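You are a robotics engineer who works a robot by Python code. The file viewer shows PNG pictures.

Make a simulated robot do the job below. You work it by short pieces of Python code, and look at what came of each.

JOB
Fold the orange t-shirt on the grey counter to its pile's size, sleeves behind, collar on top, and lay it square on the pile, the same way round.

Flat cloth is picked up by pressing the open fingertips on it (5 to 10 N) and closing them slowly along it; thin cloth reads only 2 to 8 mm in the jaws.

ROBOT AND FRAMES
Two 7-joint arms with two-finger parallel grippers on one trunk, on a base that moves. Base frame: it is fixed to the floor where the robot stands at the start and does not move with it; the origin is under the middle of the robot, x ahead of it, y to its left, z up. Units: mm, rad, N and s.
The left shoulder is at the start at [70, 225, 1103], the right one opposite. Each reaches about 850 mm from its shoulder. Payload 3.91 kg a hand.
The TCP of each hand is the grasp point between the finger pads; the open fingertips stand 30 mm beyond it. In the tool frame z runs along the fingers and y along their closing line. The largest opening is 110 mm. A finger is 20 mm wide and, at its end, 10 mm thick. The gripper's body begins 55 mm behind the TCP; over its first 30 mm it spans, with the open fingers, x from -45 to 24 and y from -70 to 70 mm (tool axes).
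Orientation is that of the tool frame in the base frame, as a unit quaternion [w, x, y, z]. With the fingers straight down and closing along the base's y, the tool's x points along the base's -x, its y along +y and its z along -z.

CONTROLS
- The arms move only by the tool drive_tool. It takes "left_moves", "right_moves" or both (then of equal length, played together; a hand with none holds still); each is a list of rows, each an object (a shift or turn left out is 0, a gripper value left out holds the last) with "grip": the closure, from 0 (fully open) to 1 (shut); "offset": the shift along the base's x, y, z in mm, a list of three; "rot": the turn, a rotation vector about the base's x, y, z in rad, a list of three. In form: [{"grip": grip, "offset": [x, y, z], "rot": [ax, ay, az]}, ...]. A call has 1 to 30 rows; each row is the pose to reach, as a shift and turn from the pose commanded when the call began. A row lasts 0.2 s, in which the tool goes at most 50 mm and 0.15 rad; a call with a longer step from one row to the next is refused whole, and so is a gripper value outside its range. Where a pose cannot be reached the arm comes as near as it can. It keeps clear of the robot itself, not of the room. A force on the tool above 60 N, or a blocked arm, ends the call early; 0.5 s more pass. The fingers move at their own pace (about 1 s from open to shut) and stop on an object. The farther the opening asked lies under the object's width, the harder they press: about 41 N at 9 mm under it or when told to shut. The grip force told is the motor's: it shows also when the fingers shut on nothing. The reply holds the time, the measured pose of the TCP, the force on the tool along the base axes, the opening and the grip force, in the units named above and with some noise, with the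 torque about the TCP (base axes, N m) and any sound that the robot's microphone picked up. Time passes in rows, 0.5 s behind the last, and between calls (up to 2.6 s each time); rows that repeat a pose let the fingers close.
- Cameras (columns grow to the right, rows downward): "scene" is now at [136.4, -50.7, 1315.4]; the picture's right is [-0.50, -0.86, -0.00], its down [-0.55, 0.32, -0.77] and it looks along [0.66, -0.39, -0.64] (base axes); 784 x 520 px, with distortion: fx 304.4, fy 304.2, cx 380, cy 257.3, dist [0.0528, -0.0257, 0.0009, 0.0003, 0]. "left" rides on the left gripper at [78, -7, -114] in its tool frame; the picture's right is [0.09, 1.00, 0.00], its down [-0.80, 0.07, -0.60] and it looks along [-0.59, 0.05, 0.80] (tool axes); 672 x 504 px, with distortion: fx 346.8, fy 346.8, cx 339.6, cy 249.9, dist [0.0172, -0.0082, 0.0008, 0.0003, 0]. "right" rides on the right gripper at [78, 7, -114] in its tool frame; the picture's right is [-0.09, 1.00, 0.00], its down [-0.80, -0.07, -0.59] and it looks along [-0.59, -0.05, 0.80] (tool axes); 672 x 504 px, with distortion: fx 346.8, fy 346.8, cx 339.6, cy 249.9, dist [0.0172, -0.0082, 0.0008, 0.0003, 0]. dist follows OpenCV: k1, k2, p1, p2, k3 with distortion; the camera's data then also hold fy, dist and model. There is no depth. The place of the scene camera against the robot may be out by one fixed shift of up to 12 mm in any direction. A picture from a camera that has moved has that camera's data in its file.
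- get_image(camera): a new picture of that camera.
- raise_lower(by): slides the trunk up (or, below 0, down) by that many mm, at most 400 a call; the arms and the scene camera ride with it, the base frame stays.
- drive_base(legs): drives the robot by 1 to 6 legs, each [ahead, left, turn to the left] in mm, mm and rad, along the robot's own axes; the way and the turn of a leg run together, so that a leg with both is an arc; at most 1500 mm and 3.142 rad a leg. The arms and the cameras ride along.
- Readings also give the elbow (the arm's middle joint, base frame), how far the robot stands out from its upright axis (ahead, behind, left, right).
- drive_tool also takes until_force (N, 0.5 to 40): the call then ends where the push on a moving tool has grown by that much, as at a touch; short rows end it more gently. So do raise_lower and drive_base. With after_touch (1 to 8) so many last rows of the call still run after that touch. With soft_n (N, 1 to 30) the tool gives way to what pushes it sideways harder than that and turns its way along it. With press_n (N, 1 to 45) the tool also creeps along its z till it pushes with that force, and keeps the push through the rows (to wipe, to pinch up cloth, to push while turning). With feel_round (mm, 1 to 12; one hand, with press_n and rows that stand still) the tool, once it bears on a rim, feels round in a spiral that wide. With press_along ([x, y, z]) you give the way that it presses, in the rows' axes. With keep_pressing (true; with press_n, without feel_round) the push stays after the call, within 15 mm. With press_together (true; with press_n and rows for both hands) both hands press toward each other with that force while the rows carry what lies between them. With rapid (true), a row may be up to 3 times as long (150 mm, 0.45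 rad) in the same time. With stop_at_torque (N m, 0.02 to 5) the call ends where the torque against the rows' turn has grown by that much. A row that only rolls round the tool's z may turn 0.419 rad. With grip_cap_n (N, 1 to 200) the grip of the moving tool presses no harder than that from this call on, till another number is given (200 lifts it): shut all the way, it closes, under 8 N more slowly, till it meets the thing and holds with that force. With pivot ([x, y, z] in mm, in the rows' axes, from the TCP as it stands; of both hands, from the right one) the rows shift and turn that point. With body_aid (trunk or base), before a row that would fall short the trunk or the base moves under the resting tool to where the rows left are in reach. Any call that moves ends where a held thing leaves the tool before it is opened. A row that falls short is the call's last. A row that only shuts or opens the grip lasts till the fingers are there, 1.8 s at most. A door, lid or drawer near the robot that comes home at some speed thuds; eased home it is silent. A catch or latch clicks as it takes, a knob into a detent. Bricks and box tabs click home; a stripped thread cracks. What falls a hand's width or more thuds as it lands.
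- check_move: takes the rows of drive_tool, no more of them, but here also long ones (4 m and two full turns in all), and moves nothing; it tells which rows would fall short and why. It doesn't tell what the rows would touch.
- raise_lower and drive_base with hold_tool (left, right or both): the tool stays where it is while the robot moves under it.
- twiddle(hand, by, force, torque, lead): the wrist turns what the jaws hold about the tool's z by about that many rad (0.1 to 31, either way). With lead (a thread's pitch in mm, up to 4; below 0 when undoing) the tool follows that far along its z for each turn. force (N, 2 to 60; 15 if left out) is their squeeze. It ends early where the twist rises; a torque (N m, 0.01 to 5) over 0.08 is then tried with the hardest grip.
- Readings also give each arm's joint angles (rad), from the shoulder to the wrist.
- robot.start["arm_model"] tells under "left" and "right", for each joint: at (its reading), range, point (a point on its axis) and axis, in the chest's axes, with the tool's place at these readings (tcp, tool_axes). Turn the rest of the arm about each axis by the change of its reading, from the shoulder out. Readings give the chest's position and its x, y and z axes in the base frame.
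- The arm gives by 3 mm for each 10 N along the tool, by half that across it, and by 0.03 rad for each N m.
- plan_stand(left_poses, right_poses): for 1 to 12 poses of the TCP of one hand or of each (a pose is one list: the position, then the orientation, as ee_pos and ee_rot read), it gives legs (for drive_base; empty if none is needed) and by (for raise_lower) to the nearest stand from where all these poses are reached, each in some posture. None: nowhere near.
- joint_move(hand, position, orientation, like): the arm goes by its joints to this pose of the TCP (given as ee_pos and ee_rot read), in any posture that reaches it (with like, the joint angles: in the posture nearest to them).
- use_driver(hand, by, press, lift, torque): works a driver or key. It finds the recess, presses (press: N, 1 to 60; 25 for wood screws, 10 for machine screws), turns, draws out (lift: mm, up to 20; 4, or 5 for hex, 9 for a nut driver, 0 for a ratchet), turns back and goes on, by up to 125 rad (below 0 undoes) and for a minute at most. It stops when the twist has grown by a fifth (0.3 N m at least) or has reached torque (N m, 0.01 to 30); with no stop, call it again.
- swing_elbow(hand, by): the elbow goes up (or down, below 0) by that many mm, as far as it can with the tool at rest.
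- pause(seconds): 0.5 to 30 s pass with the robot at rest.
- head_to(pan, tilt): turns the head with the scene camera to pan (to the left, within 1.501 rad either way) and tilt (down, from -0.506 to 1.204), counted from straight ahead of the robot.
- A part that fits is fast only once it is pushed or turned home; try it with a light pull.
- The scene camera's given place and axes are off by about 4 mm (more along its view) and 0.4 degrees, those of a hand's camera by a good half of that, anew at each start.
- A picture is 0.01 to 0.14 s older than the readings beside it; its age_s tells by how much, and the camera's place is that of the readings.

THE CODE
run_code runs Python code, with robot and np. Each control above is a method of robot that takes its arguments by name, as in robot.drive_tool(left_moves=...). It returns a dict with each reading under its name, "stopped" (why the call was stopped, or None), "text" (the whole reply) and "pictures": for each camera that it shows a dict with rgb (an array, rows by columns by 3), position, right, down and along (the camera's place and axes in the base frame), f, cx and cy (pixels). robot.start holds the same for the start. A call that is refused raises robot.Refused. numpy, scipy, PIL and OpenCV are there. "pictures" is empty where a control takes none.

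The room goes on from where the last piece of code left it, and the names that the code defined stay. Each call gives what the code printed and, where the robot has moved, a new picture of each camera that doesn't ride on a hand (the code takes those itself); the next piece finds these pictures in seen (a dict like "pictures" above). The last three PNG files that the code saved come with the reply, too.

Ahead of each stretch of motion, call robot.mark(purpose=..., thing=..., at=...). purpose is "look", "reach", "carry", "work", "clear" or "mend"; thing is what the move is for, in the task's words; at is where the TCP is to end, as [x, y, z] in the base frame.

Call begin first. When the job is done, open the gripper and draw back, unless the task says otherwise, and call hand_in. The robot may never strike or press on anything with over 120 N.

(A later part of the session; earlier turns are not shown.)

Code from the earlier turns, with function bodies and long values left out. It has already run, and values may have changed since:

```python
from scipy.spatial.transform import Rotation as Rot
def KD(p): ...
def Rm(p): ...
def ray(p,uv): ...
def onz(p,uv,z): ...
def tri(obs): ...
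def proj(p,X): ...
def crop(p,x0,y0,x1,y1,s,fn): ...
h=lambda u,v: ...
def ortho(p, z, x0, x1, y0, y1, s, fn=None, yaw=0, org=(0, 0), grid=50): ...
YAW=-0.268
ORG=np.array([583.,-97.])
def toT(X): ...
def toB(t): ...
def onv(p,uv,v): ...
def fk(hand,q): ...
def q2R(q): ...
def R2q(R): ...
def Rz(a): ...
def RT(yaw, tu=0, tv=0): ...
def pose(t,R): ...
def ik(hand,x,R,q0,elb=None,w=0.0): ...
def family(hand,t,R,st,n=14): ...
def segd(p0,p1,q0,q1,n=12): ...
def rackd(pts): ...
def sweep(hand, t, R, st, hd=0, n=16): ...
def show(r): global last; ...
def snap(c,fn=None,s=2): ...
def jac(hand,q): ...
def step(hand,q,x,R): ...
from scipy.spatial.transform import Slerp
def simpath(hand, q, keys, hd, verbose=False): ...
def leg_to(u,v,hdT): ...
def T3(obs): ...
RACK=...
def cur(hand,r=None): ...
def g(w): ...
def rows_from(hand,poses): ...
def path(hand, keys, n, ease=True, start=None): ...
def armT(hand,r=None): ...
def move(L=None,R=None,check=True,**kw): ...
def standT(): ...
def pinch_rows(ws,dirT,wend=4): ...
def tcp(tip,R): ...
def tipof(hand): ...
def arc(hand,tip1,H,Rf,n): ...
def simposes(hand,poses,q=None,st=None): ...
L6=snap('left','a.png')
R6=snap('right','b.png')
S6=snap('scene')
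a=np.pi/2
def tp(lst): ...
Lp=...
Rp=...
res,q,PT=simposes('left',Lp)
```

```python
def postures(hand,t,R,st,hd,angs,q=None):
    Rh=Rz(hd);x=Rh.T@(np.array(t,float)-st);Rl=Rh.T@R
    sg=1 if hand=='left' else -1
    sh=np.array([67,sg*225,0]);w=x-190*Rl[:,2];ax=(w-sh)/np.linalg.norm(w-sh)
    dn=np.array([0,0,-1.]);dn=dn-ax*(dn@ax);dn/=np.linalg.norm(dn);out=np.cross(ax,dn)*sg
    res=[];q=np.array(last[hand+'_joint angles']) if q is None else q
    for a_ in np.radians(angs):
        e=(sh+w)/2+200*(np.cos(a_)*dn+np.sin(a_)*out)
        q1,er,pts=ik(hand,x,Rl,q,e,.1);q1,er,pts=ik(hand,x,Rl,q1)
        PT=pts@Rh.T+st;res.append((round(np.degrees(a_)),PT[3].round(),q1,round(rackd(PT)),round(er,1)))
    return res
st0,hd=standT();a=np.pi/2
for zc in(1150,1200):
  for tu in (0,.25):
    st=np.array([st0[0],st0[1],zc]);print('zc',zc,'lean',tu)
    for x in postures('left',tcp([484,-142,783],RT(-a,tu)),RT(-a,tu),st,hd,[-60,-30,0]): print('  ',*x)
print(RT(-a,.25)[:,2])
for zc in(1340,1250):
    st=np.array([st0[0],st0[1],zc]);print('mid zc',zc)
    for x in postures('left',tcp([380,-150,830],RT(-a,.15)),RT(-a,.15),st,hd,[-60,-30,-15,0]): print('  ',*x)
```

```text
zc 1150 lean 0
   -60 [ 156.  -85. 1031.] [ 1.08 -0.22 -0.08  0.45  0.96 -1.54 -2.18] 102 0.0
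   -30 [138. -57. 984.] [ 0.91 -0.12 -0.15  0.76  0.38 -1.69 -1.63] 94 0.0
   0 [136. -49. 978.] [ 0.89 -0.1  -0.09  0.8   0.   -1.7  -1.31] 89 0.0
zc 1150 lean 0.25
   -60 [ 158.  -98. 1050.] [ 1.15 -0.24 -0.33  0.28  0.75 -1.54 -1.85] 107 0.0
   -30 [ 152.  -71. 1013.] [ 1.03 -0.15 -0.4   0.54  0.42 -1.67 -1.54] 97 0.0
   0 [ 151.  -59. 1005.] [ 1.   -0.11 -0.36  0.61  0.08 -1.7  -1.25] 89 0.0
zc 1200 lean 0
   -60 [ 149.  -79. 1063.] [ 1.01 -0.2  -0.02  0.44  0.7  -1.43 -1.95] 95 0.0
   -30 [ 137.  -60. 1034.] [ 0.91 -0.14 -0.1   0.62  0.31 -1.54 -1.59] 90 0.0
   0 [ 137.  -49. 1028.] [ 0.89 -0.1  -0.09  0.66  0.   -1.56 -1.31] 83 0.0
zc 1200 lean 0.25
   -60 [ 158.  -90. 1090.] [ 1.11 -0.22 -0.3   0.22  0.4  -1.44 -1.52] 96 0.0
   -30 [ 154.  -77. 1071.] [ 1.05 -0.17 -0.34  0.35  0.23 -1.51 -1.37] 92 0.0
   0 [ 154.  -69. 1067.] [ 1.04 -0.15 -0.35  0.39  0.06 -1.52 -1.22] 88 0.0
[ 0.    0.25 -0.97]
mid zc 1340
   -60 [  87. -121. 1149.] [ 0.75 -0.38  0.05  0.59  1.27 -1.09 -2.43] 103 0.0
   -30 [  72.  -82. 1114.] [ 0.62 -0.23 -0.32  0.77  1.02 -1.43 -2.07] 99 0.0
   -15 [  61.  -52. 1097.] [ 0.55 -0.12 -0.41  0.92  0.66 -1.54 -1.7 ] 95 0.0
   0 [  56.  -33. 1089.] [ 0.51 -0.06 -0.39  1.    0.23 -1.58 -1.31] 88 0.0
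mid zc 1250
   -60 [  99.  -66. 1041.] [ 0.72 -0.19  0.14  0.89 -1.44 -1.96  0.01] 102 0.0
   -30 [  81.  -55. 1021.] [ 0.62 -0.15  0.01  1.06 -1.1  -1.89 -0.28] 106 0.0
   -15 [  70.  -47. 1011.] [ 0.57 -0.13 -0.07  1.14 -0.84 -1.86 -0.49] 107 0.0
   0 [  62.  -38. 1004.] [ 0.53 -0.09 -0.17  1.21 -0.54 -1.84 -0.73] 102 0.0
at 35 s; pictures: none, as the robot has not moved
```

```python
def gap(PT):
    d=[]
    for s in RACK:
        d+= [segd(PT[1],PT[1]+1e-3,*s)-85,segd(PT[2],PT[3],*s)-52,segd(PT[3],PT[3]+1e-3,*s)-70,segd(PT[3],PT[4],*s)-46,segd(PT[4],PT[6],*s)-60]
    return min(d)-9
def simseq(hand,q,keys,verbose=True):
    worst=999;emax=0
    for (p0,R0_,s0,h0),(p1,R1_,s1,h1) in zip(keys[:-1],keys[1:]):
        sl=Slerp([0,1],Rot.from_matrix([R0_,R1_]));w=999
        for f in np.linspace(0,1,6)[1:]:
            R=sl(f).as_matrix();t=tcp(np.array(p0)*(1-f)+np.array(p1)*f,R);s=np.array(s0)*(1-f)+np.array(s1)*f;Rh=Rz(h0*(1-f)+h1*f)
            q,e,pts=step(hand,q,Rh.T@(t-s),Rh.T@R);PT=pts@Rh.T+s
            w=min(w,gap(PT));emax=max(emax,e)
        if verbose: print('   ',np.round(p1),'elb',PT[3].round(),'q',q,'gap',round(w),'err',round(e,1))
        worst=min(worst,w)
    return round(worst),round(emax,1),q
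s0,h0=standT();qL=np.array(last['left_joint angles']);qR=np.array(last['right_joint angles'])
print('now',gap(armT('left')))
for (u,v,hd,zc) in [(s0[0],s0[1],h0,1160),(-180,-207,-.3,1200),(-180,-207,-.42,1200)]:
    s1=np.array([s0[0],s0[1],zc]);s2=np.array([u,v,zc]);print(u,v,hd,zc)
    keys=[(tipof('left'),cur('left')[1],s0,h0),([335,-139,797],RT(-a,0,.2),s0,h0),([355,-150,830],RT(-a,0.1,0),s0,h0),([355,-150,830],RT(-a,0.1,0),s1,h0),([355,-150,830],RT(-a,0.1,0),s2,hd),([484,-143,783],RT(-a),s2,hd),([440,-143,845],RT(-a,0,-.05),s2,hd),([365,-143,870],RT(-a,0,-.15),s2,hd),([268,-143,795],RT(-a,0,-.32),s2,hd),([215,-143,805],RT(-a,0,-.2),s2,hd)]
    print(simseq('left',qL,keys)[:2])
    keys=[(tipof('right'),cur('right')[1],s0,h0),([330,-415,830],RT(a),s0,h0),([330,-415,830],RT(a),s1,h0),([330,-415,830],RT(a),s2,hd),([413,-415,783],RT(a),s2,hd),([365,-415,820],RT(a,0,-.1),s2,hd),([330,-415,795],RT(a,0,-.45),s2,hd)]
    print(simseq('right',qR,keys)[:2])
```

```text
now 39.71520638490814
-196.71192923866374 -202.8305373833115 -0.126 1160
    [ 335 -139  797] elb [  40.  -38. 1080.] q [ 0.45 -0.1  -0.09  0.98 -0.14 -1.63 -1.18] gap 23 err 0.1
    [ 355 -150  830] elb [  29.  -19. 1072.] q [ 0.4  -0.03 -0.31  1.17 -0.09 -1.61 -1.06] gap 19 err 0.0
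    [ 355 -150  830] elb [ 24. -45. 893.] q [ 0.45  0.07 -0.46  1.6   0.42 -1.98 -1.42] gap 29 err 30.0
    [ 355 -150  830] elb [ 46.   9. 899.] q [ 0.39 -0.13 -0.12  1.6  -0.42 -1.98 -0.9 ] gap 39 err 30.0
    [ 484 -143  783] elb [136. -49. 988.] q [ 0.89 -0.1  -0.08  0.77 -0.05 -1.67 -1.27] gap 13 err 0.1
    [ 440 -143  845] elb [102. -45. 948.] q [ 0.71 -0.1  -0.12  1.24 -0.05 -1.91 -1.24] gap 14 err 0.0
    [ 365 -143  870] elb [ 41. -24. 899.] q [ 0.44 -0.05 -0.23  1.72  0.   -1.99 -1.21] gap 28 err 8.1
    [ 268 -143  795] elb [-68.  56. 864.] q [ 0.03  0.18 -0.44  2.07  0.01 -1.76 -0.99] gap 53 err 0.0
    [ 215 -143  805] elb [-89.  49. 862.] q [-0.04  0.15 -0.45  2.18  0.02 -1.92 -1.  ] gap 70 err 0.1
(13, np.float64(30.0))
    [ 330 -415  830] elb [ -30. -428. 1069.] q [ 0.37 -0.06 -0.15  1.2  -0.02 -1.57 -1.52] gap 387 err 0.0
    [ 330 -415  830] elb [ -25. -400.  893.] q [ 0.41  0.04 -0.32  1.62  0.43 -1.95 -1.81] gap 389 err 29.7
    [ 330 -415  830] elb [ -23. -455.  893.] q [ 0.38 -0.17  0.02  1.63 -0.43 -1.95 -1.27] gap 384 err 29.7
    [ 413 -415  783] elb [  57. -426.  951.] q [ 0.72 -0.1  -0.14  1.04  0.08 -1.77 -1.61] gap 386 err 0.0
    [ 365 -415  820] elb [   7. -432.  910.] q [ 0.51 -0.06 -0.18  1.48  0.09 -1.89 -1.6 ] gap 387 err 0.0
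    [ 330 -415  795] elb [-102. -438.  865.] q [ 0.12  0.01 -0.21  1.87  0.11 -1.54 -1.59] gap 388 err 0.0
(384, np.float64(29.8))
-180 -207 -0.3 1200
    [ 335 -139  797] elb [  40.  -38. 1080.] q [ 0.45 -0.1  -0.09  0.98 -0.14 -1.63 -1.18] gap 23 err 0.1
    [ 355 -150  830] elb [  29.  -19. 1072.] q [ 0.4  -0.03 -0.31  1.17 -0.09 -1.61 -1.06] gap 19 err 0.0
    [ 355 -150  830] elb [ 42. -30. 940.] q [ 0.45 -0.07 -0.26  1.48 -0.1  -1.97 -1.09] gap 27 err 0.0
    [ 355 -150  830] elb [ 48. -24. 916.] q [ 0.26  0.06 -0.13  1.74  0.   -2.01 -1.16] gap 24 err 7.2
    [ 484 -143  783] elb [136. -56. 968.] q [ 0.62  0.03  0.05  1.1  -0.02 -1.72 -1.31] gap 21 err 0.0
    [ 440 -143  845] elb [103. -50. 943.] q [ 0.48  0.02  0.02  1.49 -0.02 -1.92 -1.28] gap 21 err 0.0
    [ 365 -143  870] elb [ 39. -27. 913.] q [ 0.23  0.04 -0.06  1.9  -0.01 -1.99 -1.21] gap 24 err 0.0
    [ 268 -143  795] elb [-72.  77. 913.] q [-0.23  0.28 -0.27  2.19  0.01 -1.63 -0.92] gap 24 err 0.1
    [ 215 -143  805] elb [-99.  71. 915.] q [-0.31  0.23 -0.28  2.29  0.02 -1.77 -0.94] gap 24 err 0.1
(19, np.float64(7.2))
    [ 330 -415  830] elb [ -30. -428. 1069.] q [ 0.37 -0.06 -0.15  1.2  -0.02 -1.57 -1.52] gap 387 err 0.0
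    [ 330 -415  830] elb [ -13. -426.  938.] q [ 0.43 -0.07 -0.14  1.5  -0.02 -1.94 -1.52] gap 389 err 0.0
    [ 330 -415  830] elb [ -16. -430.  950.] q [ 0.49 -0.18 -0.29  1.39 -0.04 -1.91 -1.49] gap 389 err 0.0
    [ 413 -415  783] elb [  53. -431. 1013.] q [ 0.8  -0.25 -0.23  0.77 -0.03 -1.6  -1.51] gap 389 err 0.1
    [ 365 -415  820] elb [  -7. -432.  956.] q [ 0.52 -0.18 -0.29  1.31 -0.04 -1.76 -1.49] gap 389 err 0.0
    [ 330 -415  795] elb [-115. -447.  908.] q [ 0.16 -0.02 -0.37  1.71 -0.03 -1.42 -1.45] gap 389 err 0.0
(387, np.float64(0.1))
-180 -207 -0.42 1200
    [ 335 -139  797] elb [  40.  -38. 1080.] q [ 0.45 -0.1  -0.09  0.98 -0.14 -1.63 -1.18] gap 23 err 0.1
    [ 355 -150  830] elb [  29.  -19. 1072.] q [ 0.4  -0.03 -0.31  1.17 -0.09 -1.61 -1.06] gap 19 err 0.0
    [ 355 -150  830] elb [ 42. -30. 940.] q [ 0.45 -0.07 -0.26  1.48 -0.1  -1.97 -1.09] gap 27 err 0.0
    [ 355 -150  830] elb [ 49.  -0. 910.] q [ 0.13  0.    0.12  1.87 -0.27 -2.   -1.03] gap 15 err 17.1
    [ 484 -143  783] elb [136. -64. 950.] q [ 0.51  0.1   0.17  1.25 -0.02 -1.77 -1.33] gap 15 err 0.0
    [ 440 -143  845] elb [105. -58. 931.] q [ 0.39  0.08  0.15  1.61 -0.01 -1.96 -1.31] gap 15 err 0.0
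    [ 365 -143  870] elb [ 39. -34. 907.] q [ 0.14  0.06  0.08  2.    0.   -2.   -1.24] gap 15 err 1.2
    [ 268 -143  795] elb [-75.  77. 922.] q [-0.37  0.26 -0.12  2.27  0.01 -1.6  -0.92] gap 15 err 0.1
    [ 215 -143  805] elb [-103.   71.  926.] q [-0.45  0.21 -0.14  2.37  0.02 -1.73 -0.94] gap 15 err 0.1
(15, np.float64(17.1))
    [ 330 -415  830] elb [ -30. -428. 1069.] q [ 0.37 -0.06 -0.15  1.2  -0.02 -1.57 -1.52] gap 387 err 0.0
    [ 330 -415  830] elb [ -13. -426.  938.] q [ 0.43 -0.07 -0.14  1.5  -0.02 -1.94 -1.52] gap 389 err 0.0
    [ 330 -415  830] elb [ -21. -428.  967.] q [ 0.56 -0.27 -0.37  1.24 -0.05 -1.86 -1.49] gap 389 err 0.0
    [ 413 -415  783] elb [  58. -429. 1064.] q [ 0.98 -0.39 -0.25  0.43 -0.03 -1.46 -1.51] gap 389 err 0.0
    [ 365 -415  820] elb [ -11. -430.  975.] q [ 0.6  -0.27 -0.37  1.15 -0.05 -1.7  -1.49] gap 389 err 0.0
    [ 330 -415  795] elb [-117. -443.  915.] q [ 0.23 -0.08 -0.48  1.6  -0.04 -1.4  -1.45] gap 389 err 0.0
(387, np.float64(0.1))
at 35 s; pictures: none, as the robot has not moved
```

```python
Lp=tp([([298,-139,791],RT(-a,0,.32),20),([303,-139,793],RT(-a,0,.32),20),([307,-139,794],RT(-a,0,.32),20),([318,-139,795],RT(-a,0,.27),20),([333,-140,796],RT(-a,0,.18),20),([348,-142,800],RT(-a,0,.07),20),([360,-146,811],RT(-a,0,-.04),20),([369,-151,823],RT(-a,0,-.13),42),([374,-154,830],RT(-a,0,-.18),42)])
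Rp=tp([([236,-411,791],RT(a,0,.45),18),([240,-411,793],RT(a,0,.45),18),([244,-411,794],RT(a,0,.45),18),([253,-411,794],RT(a,0,.40),18),([266,-411,796],RT(a,0,.30),18),([282,-411,802],RT(a,0,.18),18),([305,-412,813],RT(a,0,.05),18),([332,-414,824],RT(a,0,-.07),28),([350,-415,830],RT(a,0,-.14),28)])
def simposes(hand,poses,q=None,st=None):
    st0,hd=standT();st=st0 if st is None else st;Rh=Rz(hd);q=np.array(last[hand+'_joint angles']) if q is None else q;res=[]
    for t,R,w in poses:
        q,e,pts=step(hand,q,Rh.T@(np.array(t)-st),Rh.T@R);PT=pts@Rh.T+st
        res.append((round(gap(PT)),round(float(e),1)))
    return res,q,PT
res,q,PT=simposes('left',Lp);print(res,q,PT[3])
assert min(x[0] for x in res)>18
robot.mark(purpose='clear',thing='near side of the orange t-shirt',at=toB(Lp[-1][0]).tolist())
r=move(Lp,Rp)
L7=snap('left','a.png');R7=snap('right','b.png');S7=snap('scene')
_=ortho(S7,785,-50,620,-800,50,1.8,'c.png',yaw=YAW,org=ORG)
```

```text
[(34, 0.0), (31, 0.1), (29, 0.1), (27, 0.0), (26, 0.0), (28, 0.0), (31, 0.0), (33, 0.0), (33, 0.0)] [ 0.31 -0.   -0.29  1.29 -0.08 -1.42 -1.07] [   6.12   -6.64 1060.41]
t 37.9 stopped None base [339.6, -240.5, -0.394] chest [343.1, -243.5, 1340.1]
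left T [ 368.  -153.1  859.4] elbT [   2.   -6. 1057.] F [0.7, 1.1, -0.9] w 41.6 gf 0.0 q [ 0.28  0.01 -0.29  1.34 -0.1  -1.44 -1.06]
right T [ 345.1 -415.9  859.5] elbT [ -46. -435. 1061.] F [0.1, 0.4, 0.5] w 27.8 gf 0.1 q [ 0.31 -0.04 -0.17  1.28 -0.04 -1.45 -1.48]
  | left joints allow a turn about the tool's z of: [4.363, -1.571]
  | right joints allow a turn about the tool's z of: [1.222, -4.014]
  | stands out: [620.0, 260.0, 280.0, 280.0]
rack clearance (centre line) 89
at 38 s; pictures: scene, a.png, b.png, c.png
```

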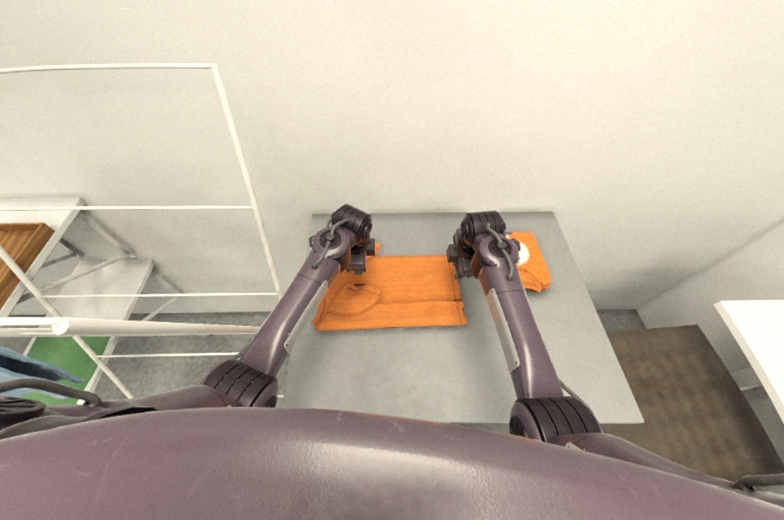

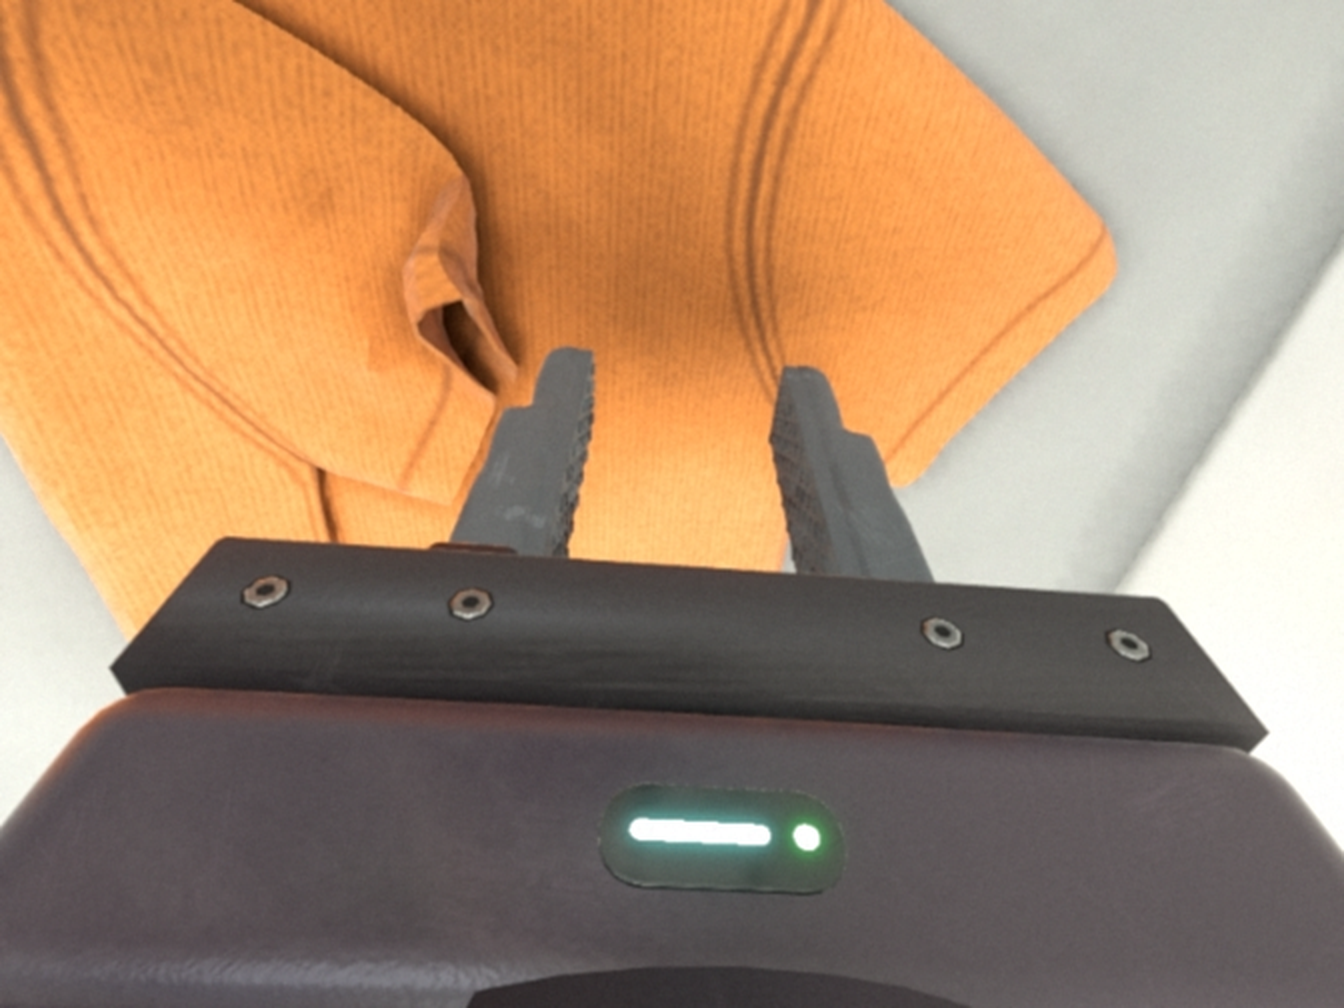

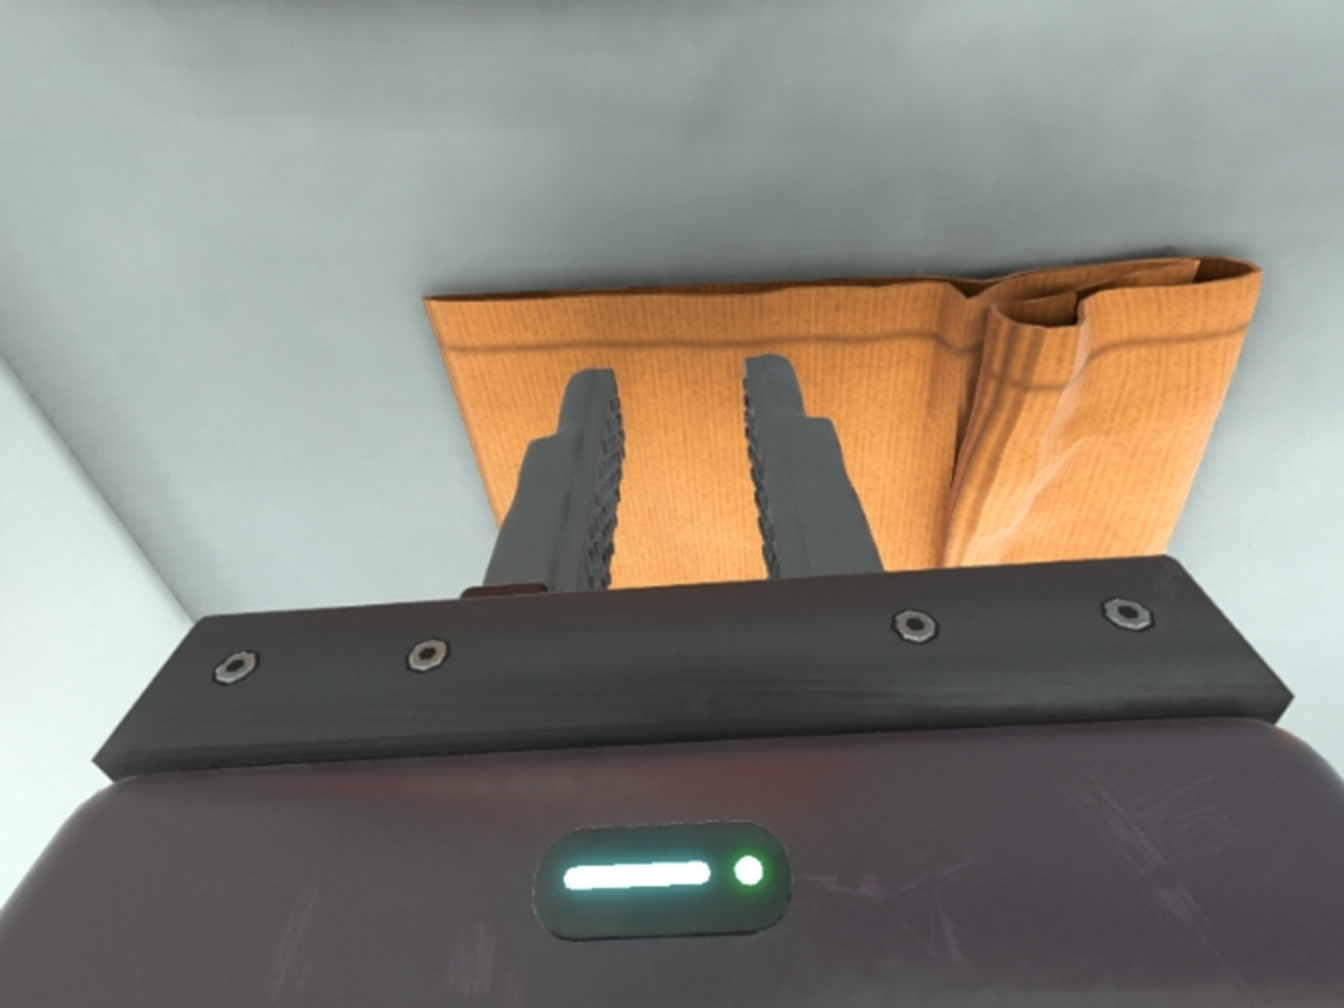

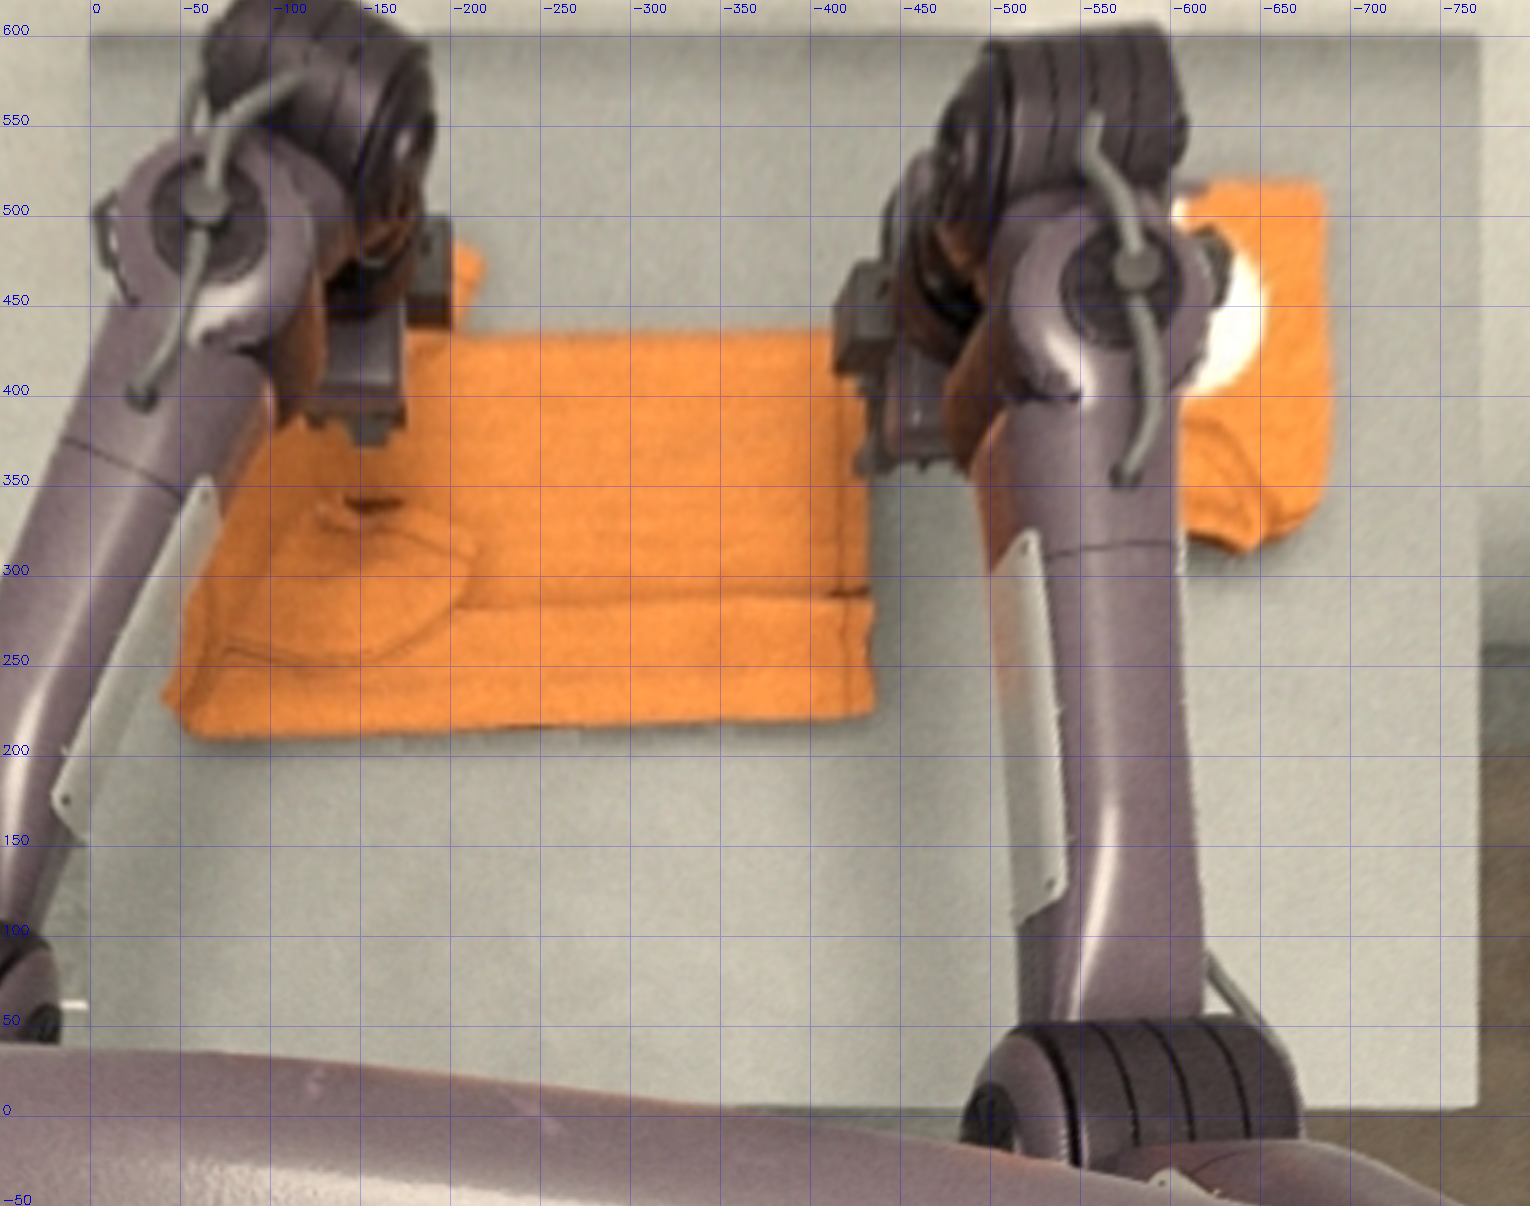

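```python
L7=snap('left');R7=snap('right');S7=snap('scene')
print(tipof('left'),tipof('right'),standT())
for n,uv,z in [('far hem',(423,298),783),('far side',(500,528),783),('fold hem',(1262,268),787),('fold',(1168,553),787),('flap edge',(988,308),790),('flap edge2',(945,565),787)]: print('R',n,toT(onz(R7,h(*uv),z)))
for n,uv,z in [('far tip',(1118,268),783),('far tip2',(1100,215),783),('far low',(912,487),783),('sh',(858,0),783),('fold',(130,638),787),('fold',(0,435),787)]: print('L',n,toT(onz(L7,h(*uv),z)))
_=ortho(L7,783,180,560,-320,-40,3,'a.png',yaw=YAW,org=ORG,grid=20)
_=ortho(R7,783,180,470,-500,-260,3.5,'b.png',yaw=YAW,org=ORG,grid=20)
```

```text
[ 373.39 -153.03  829.89] [ 349.45 -415.81  829.81] (array([-196.71, -202.83, 1340.1 ]), -0.126)
R far hem [ 433.38 -425.74  783.  ]
R far side [ 431.18 -337.48  783.  ]
R fold hem [ 213.65 -427.87  787.  ]
R fold [ 206.95 -338.04  787.  ]
R flap edge [ 274.64 -420.96  790.  ]
R flap edge2 [ 272.27 -329.84  787.  ]
L far tip [ 518.87 -133.81  783.  ]
L far tip2 [ 504.62 -118.72  783.  ]
L far low [ 475.15 -215.3   783.  ]
L sh [417.33 -74.88 783.  ]
L fold [ 208.97 -262.06  787.  ]
L fold [ 204.99 -184.87  787.  ]
at 38 s; pictures: a.png, b.png
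```

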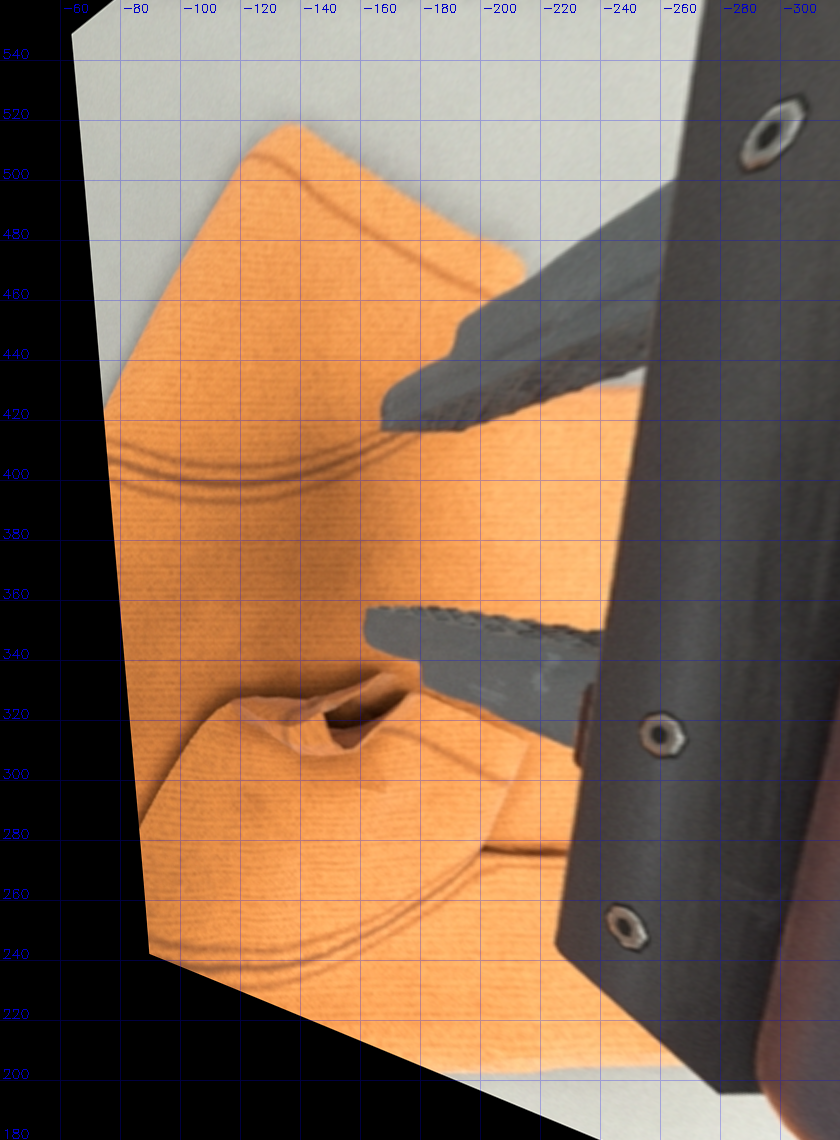

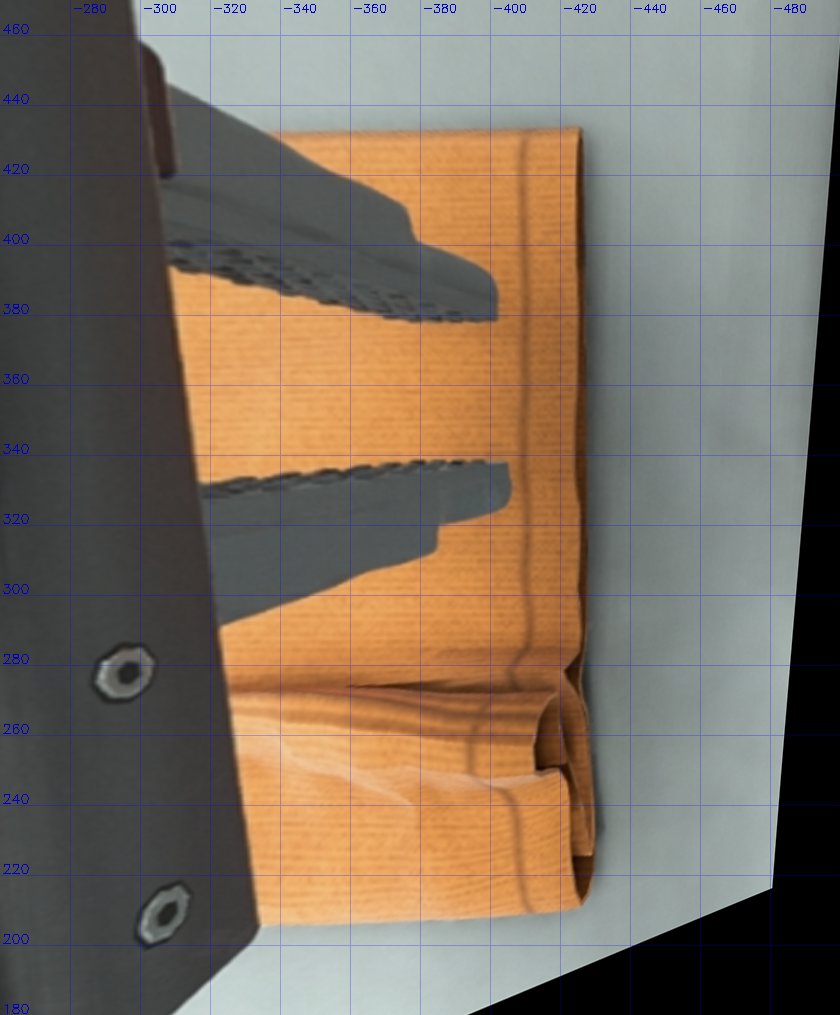

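```python
a=np.pi/2
s0,h0=standT();qL=np.array(last['left_joint angles']);qR=np.array(last['right_joint angles'])
for zc in (1170,1200):
    s1=np.array([s0[0],s0[1],zc]);print('zc',zc)
    keys=[(tipof('left'),cur('left')[1],s0,h0),(tipof('left'),cur('left')[1],s1,h0)]
    w,e,q1=simseq('left',qL,keys)
    tail=[([485,-148,805],RT(-a),s1,h0),([485,-148,783],RT(-a),s1,h0),([472,-148,783],RT(-a),s1,h0),([445,-148,843],RT(-a,0,-.05),s1,h0),([372,-148,870],RT(-a,0,-.2),s1,h0),([276,-148,797],RT(-a,0,-.4),s1,h0),([235,-148,815],RT(-a,0,-.35),s1,h0)]
    print(' plain',simseq('left',q1,[keys[1]]+tail)[:2])
    for x in postures('left',tcp(tail[0][0],tail[0][1]),tail[0][1],s1,h0,[-60,-45],q=np.array([.9,-.1,-.1,.8,0,-1.7,-1.3])):
        print(' inward',*x)
        print('  joint path gap',min(round(gap(fk('left',q1+(x[2]-q1)*f)[2]@Rz(h0).T+s1)) for f in np.linspace(0,1,11)))
        print('  ',simseq('left',x[2],tail)[:2])
    keys=[(tipof('right'),cur('right')[1],s0,h0),(tipof('right'),cur('right')[1],s1,h0),([416,-410,783],RT(a),s1,h0),([375,-410,815],RT(a,0,-.12),s1,h0),([344,-410,793],RT(a,0,-.45),s1,h0)]
    print(' right',simseq('right',qR,keys,False)[:2])
```

```text
zc 1170
    [ 373. -153.  830.] elb [ 29. -26. 903.] q [ 0.4  -0.06 -0.23  1.63 -0.12 -1.87 -1.1 ] gap 37 err 0.0
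    [ 485 -148  805] elb [ 139.  -50. 1002.] q [ 0.9  -0.11 -0.07  0.78 -0.11 -1.69 -1.21] gap 15 err 0.1
    [ 485 -148  783] elb [ 139.  -50. 1001.] q [ 0.9  -0.1  -0.08  0.72 -0.11 -1.63 -1.21] gap 14 err 0.0
    [ 472 -148  783] elb [126. -48. 985.] q [ 0.83 -0.1  -0.08  0.84 -0.11 -1.68 -1.2 ] gap 14 err 0.0
    [ 445 -148  843] elb [104. -48. 960.] q [ 0.72 -0.11 -0.1   1.19 -0.12 -1.87 -1.18] gap 15 err 0.0
    [ 372 -148  870] elb [ 38. -31. 908.] q [ 0.44 -0.08 -0.2   1.7  -0.13 -1.96 -1.11] gap 29 err 0.0
    [ 276 -148  797] elb [-68.  70. 877.] q [ 0.03  0.23 -0.46  2.07 -0.13 -1.66 -0.82] gap 55 err 0.1
    [ 235 -148  815] elb [-87.  70. 875.] q [-0.04  0.22 -0.47  2.19 -0.12 -1.78 -0.82] gap 62 err 0.1
 plain (14, np.float64(0.1))
 inward -60 [ 156.  -87. 1053.] [ 1.09 -0.22 -0.09  0.45  0.93 -1.54 -2.14] 100 0.0
  joint path gap 30
    [ 485 -148  783] elb [ 154.  -87. 1049.] q [ 1.07 -0.23 -0.04  0.41  0.86 -1.47 -2.08] gap 40 err 0.1
    [ 472 -148  783] elb [ 146.  -87. 1033.] q [ 1.01 -0.23 -0.1   0.51  0.98 -1.53 -2.18] gap 41 err 0.2
    [ 445 -148  843] elb [ 148.  -46. 1014.] q [ 0.96 -0.05 -0.6   0.81  1.39 -2.01 -2.39] gap 12 err 0.0
    [ 372 -148  870] elb [ 71.  21. 924.] q [ 0.55  0.13 -0.53  1.66  0.66 -2.   -1.59] gap -13 err 0.0
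    [ 276 -148  797] elb [-17. 104. 896.] q [ 0.21  0.39 -0.81  2.03  0.79 -1.7  -1.38] gap 21 err 0.0
    [ 235 -148  815] elb [-10. 127. 907.] q [ 0.24  0.48 -0.89  2.16  0.78 -1.82 -1.26] gap 56 err 0.2
   (-13, np.float64(0.2))
 inward -45 [ 148.  -74. 1028.] [ 1.   -0.18 -0.16  0.6   0.73 -1.63 -1.93] 97 0.0
  joint path gap 26
    [ 485 -148  783] elb [ 146.  -76. 1027.] q [ 0.99 -0.19 -0.11  0.55  0.69 -1.56 -1.91] gap 37 err 0.1
    [ 472 -148  783] elb [ 137.  -73. 1009.] q [ 0.92 -0.18 -0.18  0.67  0.76 -1.62 -1.96] gap 38 err 0.1
    [ 445 -148  843] elb [128. -37. 983.] q [ 0.83 -0.04 -0.45  1.03  0.94 -1.92 -2.  ] gap 2 err 0.0
    [ 372 -148  870] elb [ 71.  21. 924.] q [ 0.55  0.13 -0.53  1.66  0.66 -2.   -1.59] gap -12 err 0.0
    [ 276 -148  797] elb [-17. 104. 896.] q [ 0.21  0.39 -0.81  2.03  0.79 -1.7  -1.38] gap 21 err 0.0
    [ 235 -148  815] elb [-10. 127. 907.] q [ 0.24  0.48 -0.89  2.16  0.78 -1.82 -1.26] gap 56 err 0.2
   (-12, np.float64(0.2))
 right (384, np.float64(0.0))
zc 1200
    [ 373. -153.  830.] elb [ 21. -20. 928.] q [ 0.37 -0.05 -0.24  1.59 -0.12 -1.8  -1.09] gap 36 err 0.0
    [ 485 -148  805] elb [ 139.  -49. 1031.] q [ 0.9  -0.1  -0.08  0.7  -0.11 -1.61 -1.21] gap 13 err 0.2
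    [ 485 -148  783] elb [ 140.  -49. 1033.] q [ 0.91 -0.1  -0.08  0.63 -0.1  -1.54 -1.21] gap 15 err 0.1
    [ 472 -148  783] elb [ 126.  -47. 1014.] q [ 0.83 -0.1  -0.09  0.76 -0.11 -1.59 -1.2 ] gap 12 err 0.0
    [ 445 -148  843] elb [ 98. -45. 984.] q [ 0.69 -0.1  -0.1   1.15 -0.13 -1.8  -1.18] gap 12 err 0.0
    [ 372 -148  870] elb [ 27. -25. 931.] q [ 0.39 -0.06 -0.21  1.67 -0.13 -1.88 -1.1 ] gap 25 err 0.0
    [ 276 -148  797] elb [-71.  82. 909.] q [ 0.01  0.27 -0.5   2.01 -0.1  -1.58 -0.8 ] gap 50 err 0.1
    [ 235 -148  815] elb [-92.  84. 908.] q [-0.06  0.27 -0.5   2.14 -0.09 -1.68 -0.8 ] gap 57 err 0.1
 plain (12, np.float64(0.2))
 inward -60 [ 151.  -84. 1071.] [ 1.04 -0.22 -0.05  0.45  0.78 -1.48 -2.01] 96 0.0
  joint path gap 26
    [ 485 -148  783] elb [ 152.  -83. 1071.] q [ 1.05 -0.22 -0.    0.39  0.7  -1.4  -1.95] gap 36 err 0.1
    [ 472 -148  783] elb [ 141.  -85. 1053.] q [ 0.97 -0.22 -0.05  0.51  0.82 -1.46 -2.05] gap 37 err 0.2
    [ 445 -148  843] elb [ 130.  -55. 1022.] q [ 0.87 -0.1  -0.43  0.87  1.2  -1.83 -2.26] gap 20 err 0.0
    [ 372 -148  870] elb [ 80.  32. 961.] q [ 0.59  0.18 -0.68  1.57  1.02 -1.99 -1.83] gap -22 err 0.0
    [ 276 -148  797] elb [ -9.  91. 924.] q [ 0.25  0.35 -0.91  1.92  1.21 -1.64 -1.71] gap 6 err 0.0
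    [ 235 -148  815] elb [ 14. 129. 947.] q [ 0.34  0.5  -1.09  2.06  1.19 -1.79 -1.5 ] gap 44 err 0.0
   (-22, np.float64(0.2))
 inward -45 [ 144.  -73. 1050.] [ 0.97 -0.18 -0.11  0.57  0.59 -1.55 -1.83] 94 0.0
  joint path gap 23
    [ 485 -148  783] elb [ 145.  -75. 1052.] q [ 0.98 -0.19 -0.07  0.5   0.55 -1.48 -1.8 ] gap 34 err 0.1
    [ 472 -148  783] elb [ 132.  -73. 1033.] q [ 0.9  -0.18 -0.12  0.63  0.62 -1.54 -1.85] gap 35 err 0.1
    [ 445 -148  843] elb [ 115.  -44. 1000.] q [ 0.77 -0.08 -0.37  1.03  0.81 -1.82 -1.91] gap 11 err 0.0
    [ 372 -148  870] elb [ 75.  29. 957.] q [ 0.56  0.16 -0.64  1.59  0.95 -1.97 -1.79] gap -9 err 0.0
    [ 276 -148  797] elb [-15.  91. 923.] q [ 0.22  0.35 -0.88  1.93  1.13 -1.63 -1.66] gap 12 err 0.0
    [ 235 -148  815] elb [  6. 128. 943.] q [ 0.31  0.49 -1.05  2.07  1.12 -1.78 -1.47] gap 48 err 0.0
   (-9, np.float64(0.2))
 right (384, np.float64(0.0))
at 38 s; pictures: none, as the robot has not moved
```

```python
robot.mark(purpose='reach',thing='far sleeve and hem corner of the orange t-shirt',at=toB([485,-150,822]).tolist())
r=robot.raise_lower(by=-160,hold_tool='both');show(r);print('gap',gap(armT('left')))
Lp=path('left',[(.55,[455,-151,850],RT(-a,0,-.05),30),(1,[485,-150,824],RT(-a),30)],7)
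Rp=path('right',[(.55,[398,-412,848],RT(a,0,-.04),28),(1,[416,-410,824],RT(a),28)],7)
res,q,PT=simposes('left',Lp);print(res,q,PT[3])
assert min(x[0] for x in res)>=11
r=move(Lp,Rp);print('gap',gap(armT('left')))
L8=snap('left','a.png');R8=snap('right','b.png');S8=snap('scene','c.png')
```

```text
t 40.9 stopped None base [339.6, -240.5, -0.394] chest [343.1, -243.5, 1180.6]
left T [ 368.3 -153.4  860.4] elbT [ 24. -23. 909.] F [1.7, -0.5, -1.0] w 41.6 gf 0.0 q [ 0.37 -0.04 -0.24  1.66 -0.07 -1.86 -1.13]
right T [ 345.9 -415.4  860.6] elbT [ -19. -433.  914.] F [-0.8, 1.1, -0.4] w 27.8 gf 0.1 q [ 0.41 -0.06 -0.17  1.6   0.01 -1.87 -1.53]
  | stands out: [620.0, 260.0, 280.0, 280.0]
gap 52.75842068542896
[(51, 0.0), (39, 0.0), (24, 0.0), (17, 0.0), (15, 0.0), (16, 0.0), (16, 0.0)] [ 0.9  -0.11 -0.08  0.72 -0.07 -1.63 -1.24] [ 138.43  -51.23 1012.27]
t 42.7 stopped None base [339.6, -240.5, -0.394] chest [344.3, -243.9, 1180.6]
left T [ 485.3 -149.6  823.2] elbT [ 134.  -53. 1000.] F [0.7, -0.1, -0.9] w 29.7 gf 0.0 q [ 0.86 -0.1  -0.07  0.81 -0.09 -1.67 -1.23]
right T [ 416.1 -410.3  822.7] elbT [  54. -426.  967.] F [-0.7, -0.5, 1.2] w 27.8 gf 0.2 q [ 0.71 -0.12 -0.13  1.05  0.   -1.76 -1.52]
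  | left joints allow a turn about the tool's z of: [2.618, -5.236]
  | right joints allow a turn about the tool's z of: [1.222, -2.793]
  | stands out: [730.0, 260.0, 280.0, 290.0]
rack clearance (centre line) 87
gap 15.169853991260524
at 43 s; pictures: scene, a.png, b.png, c.png
```

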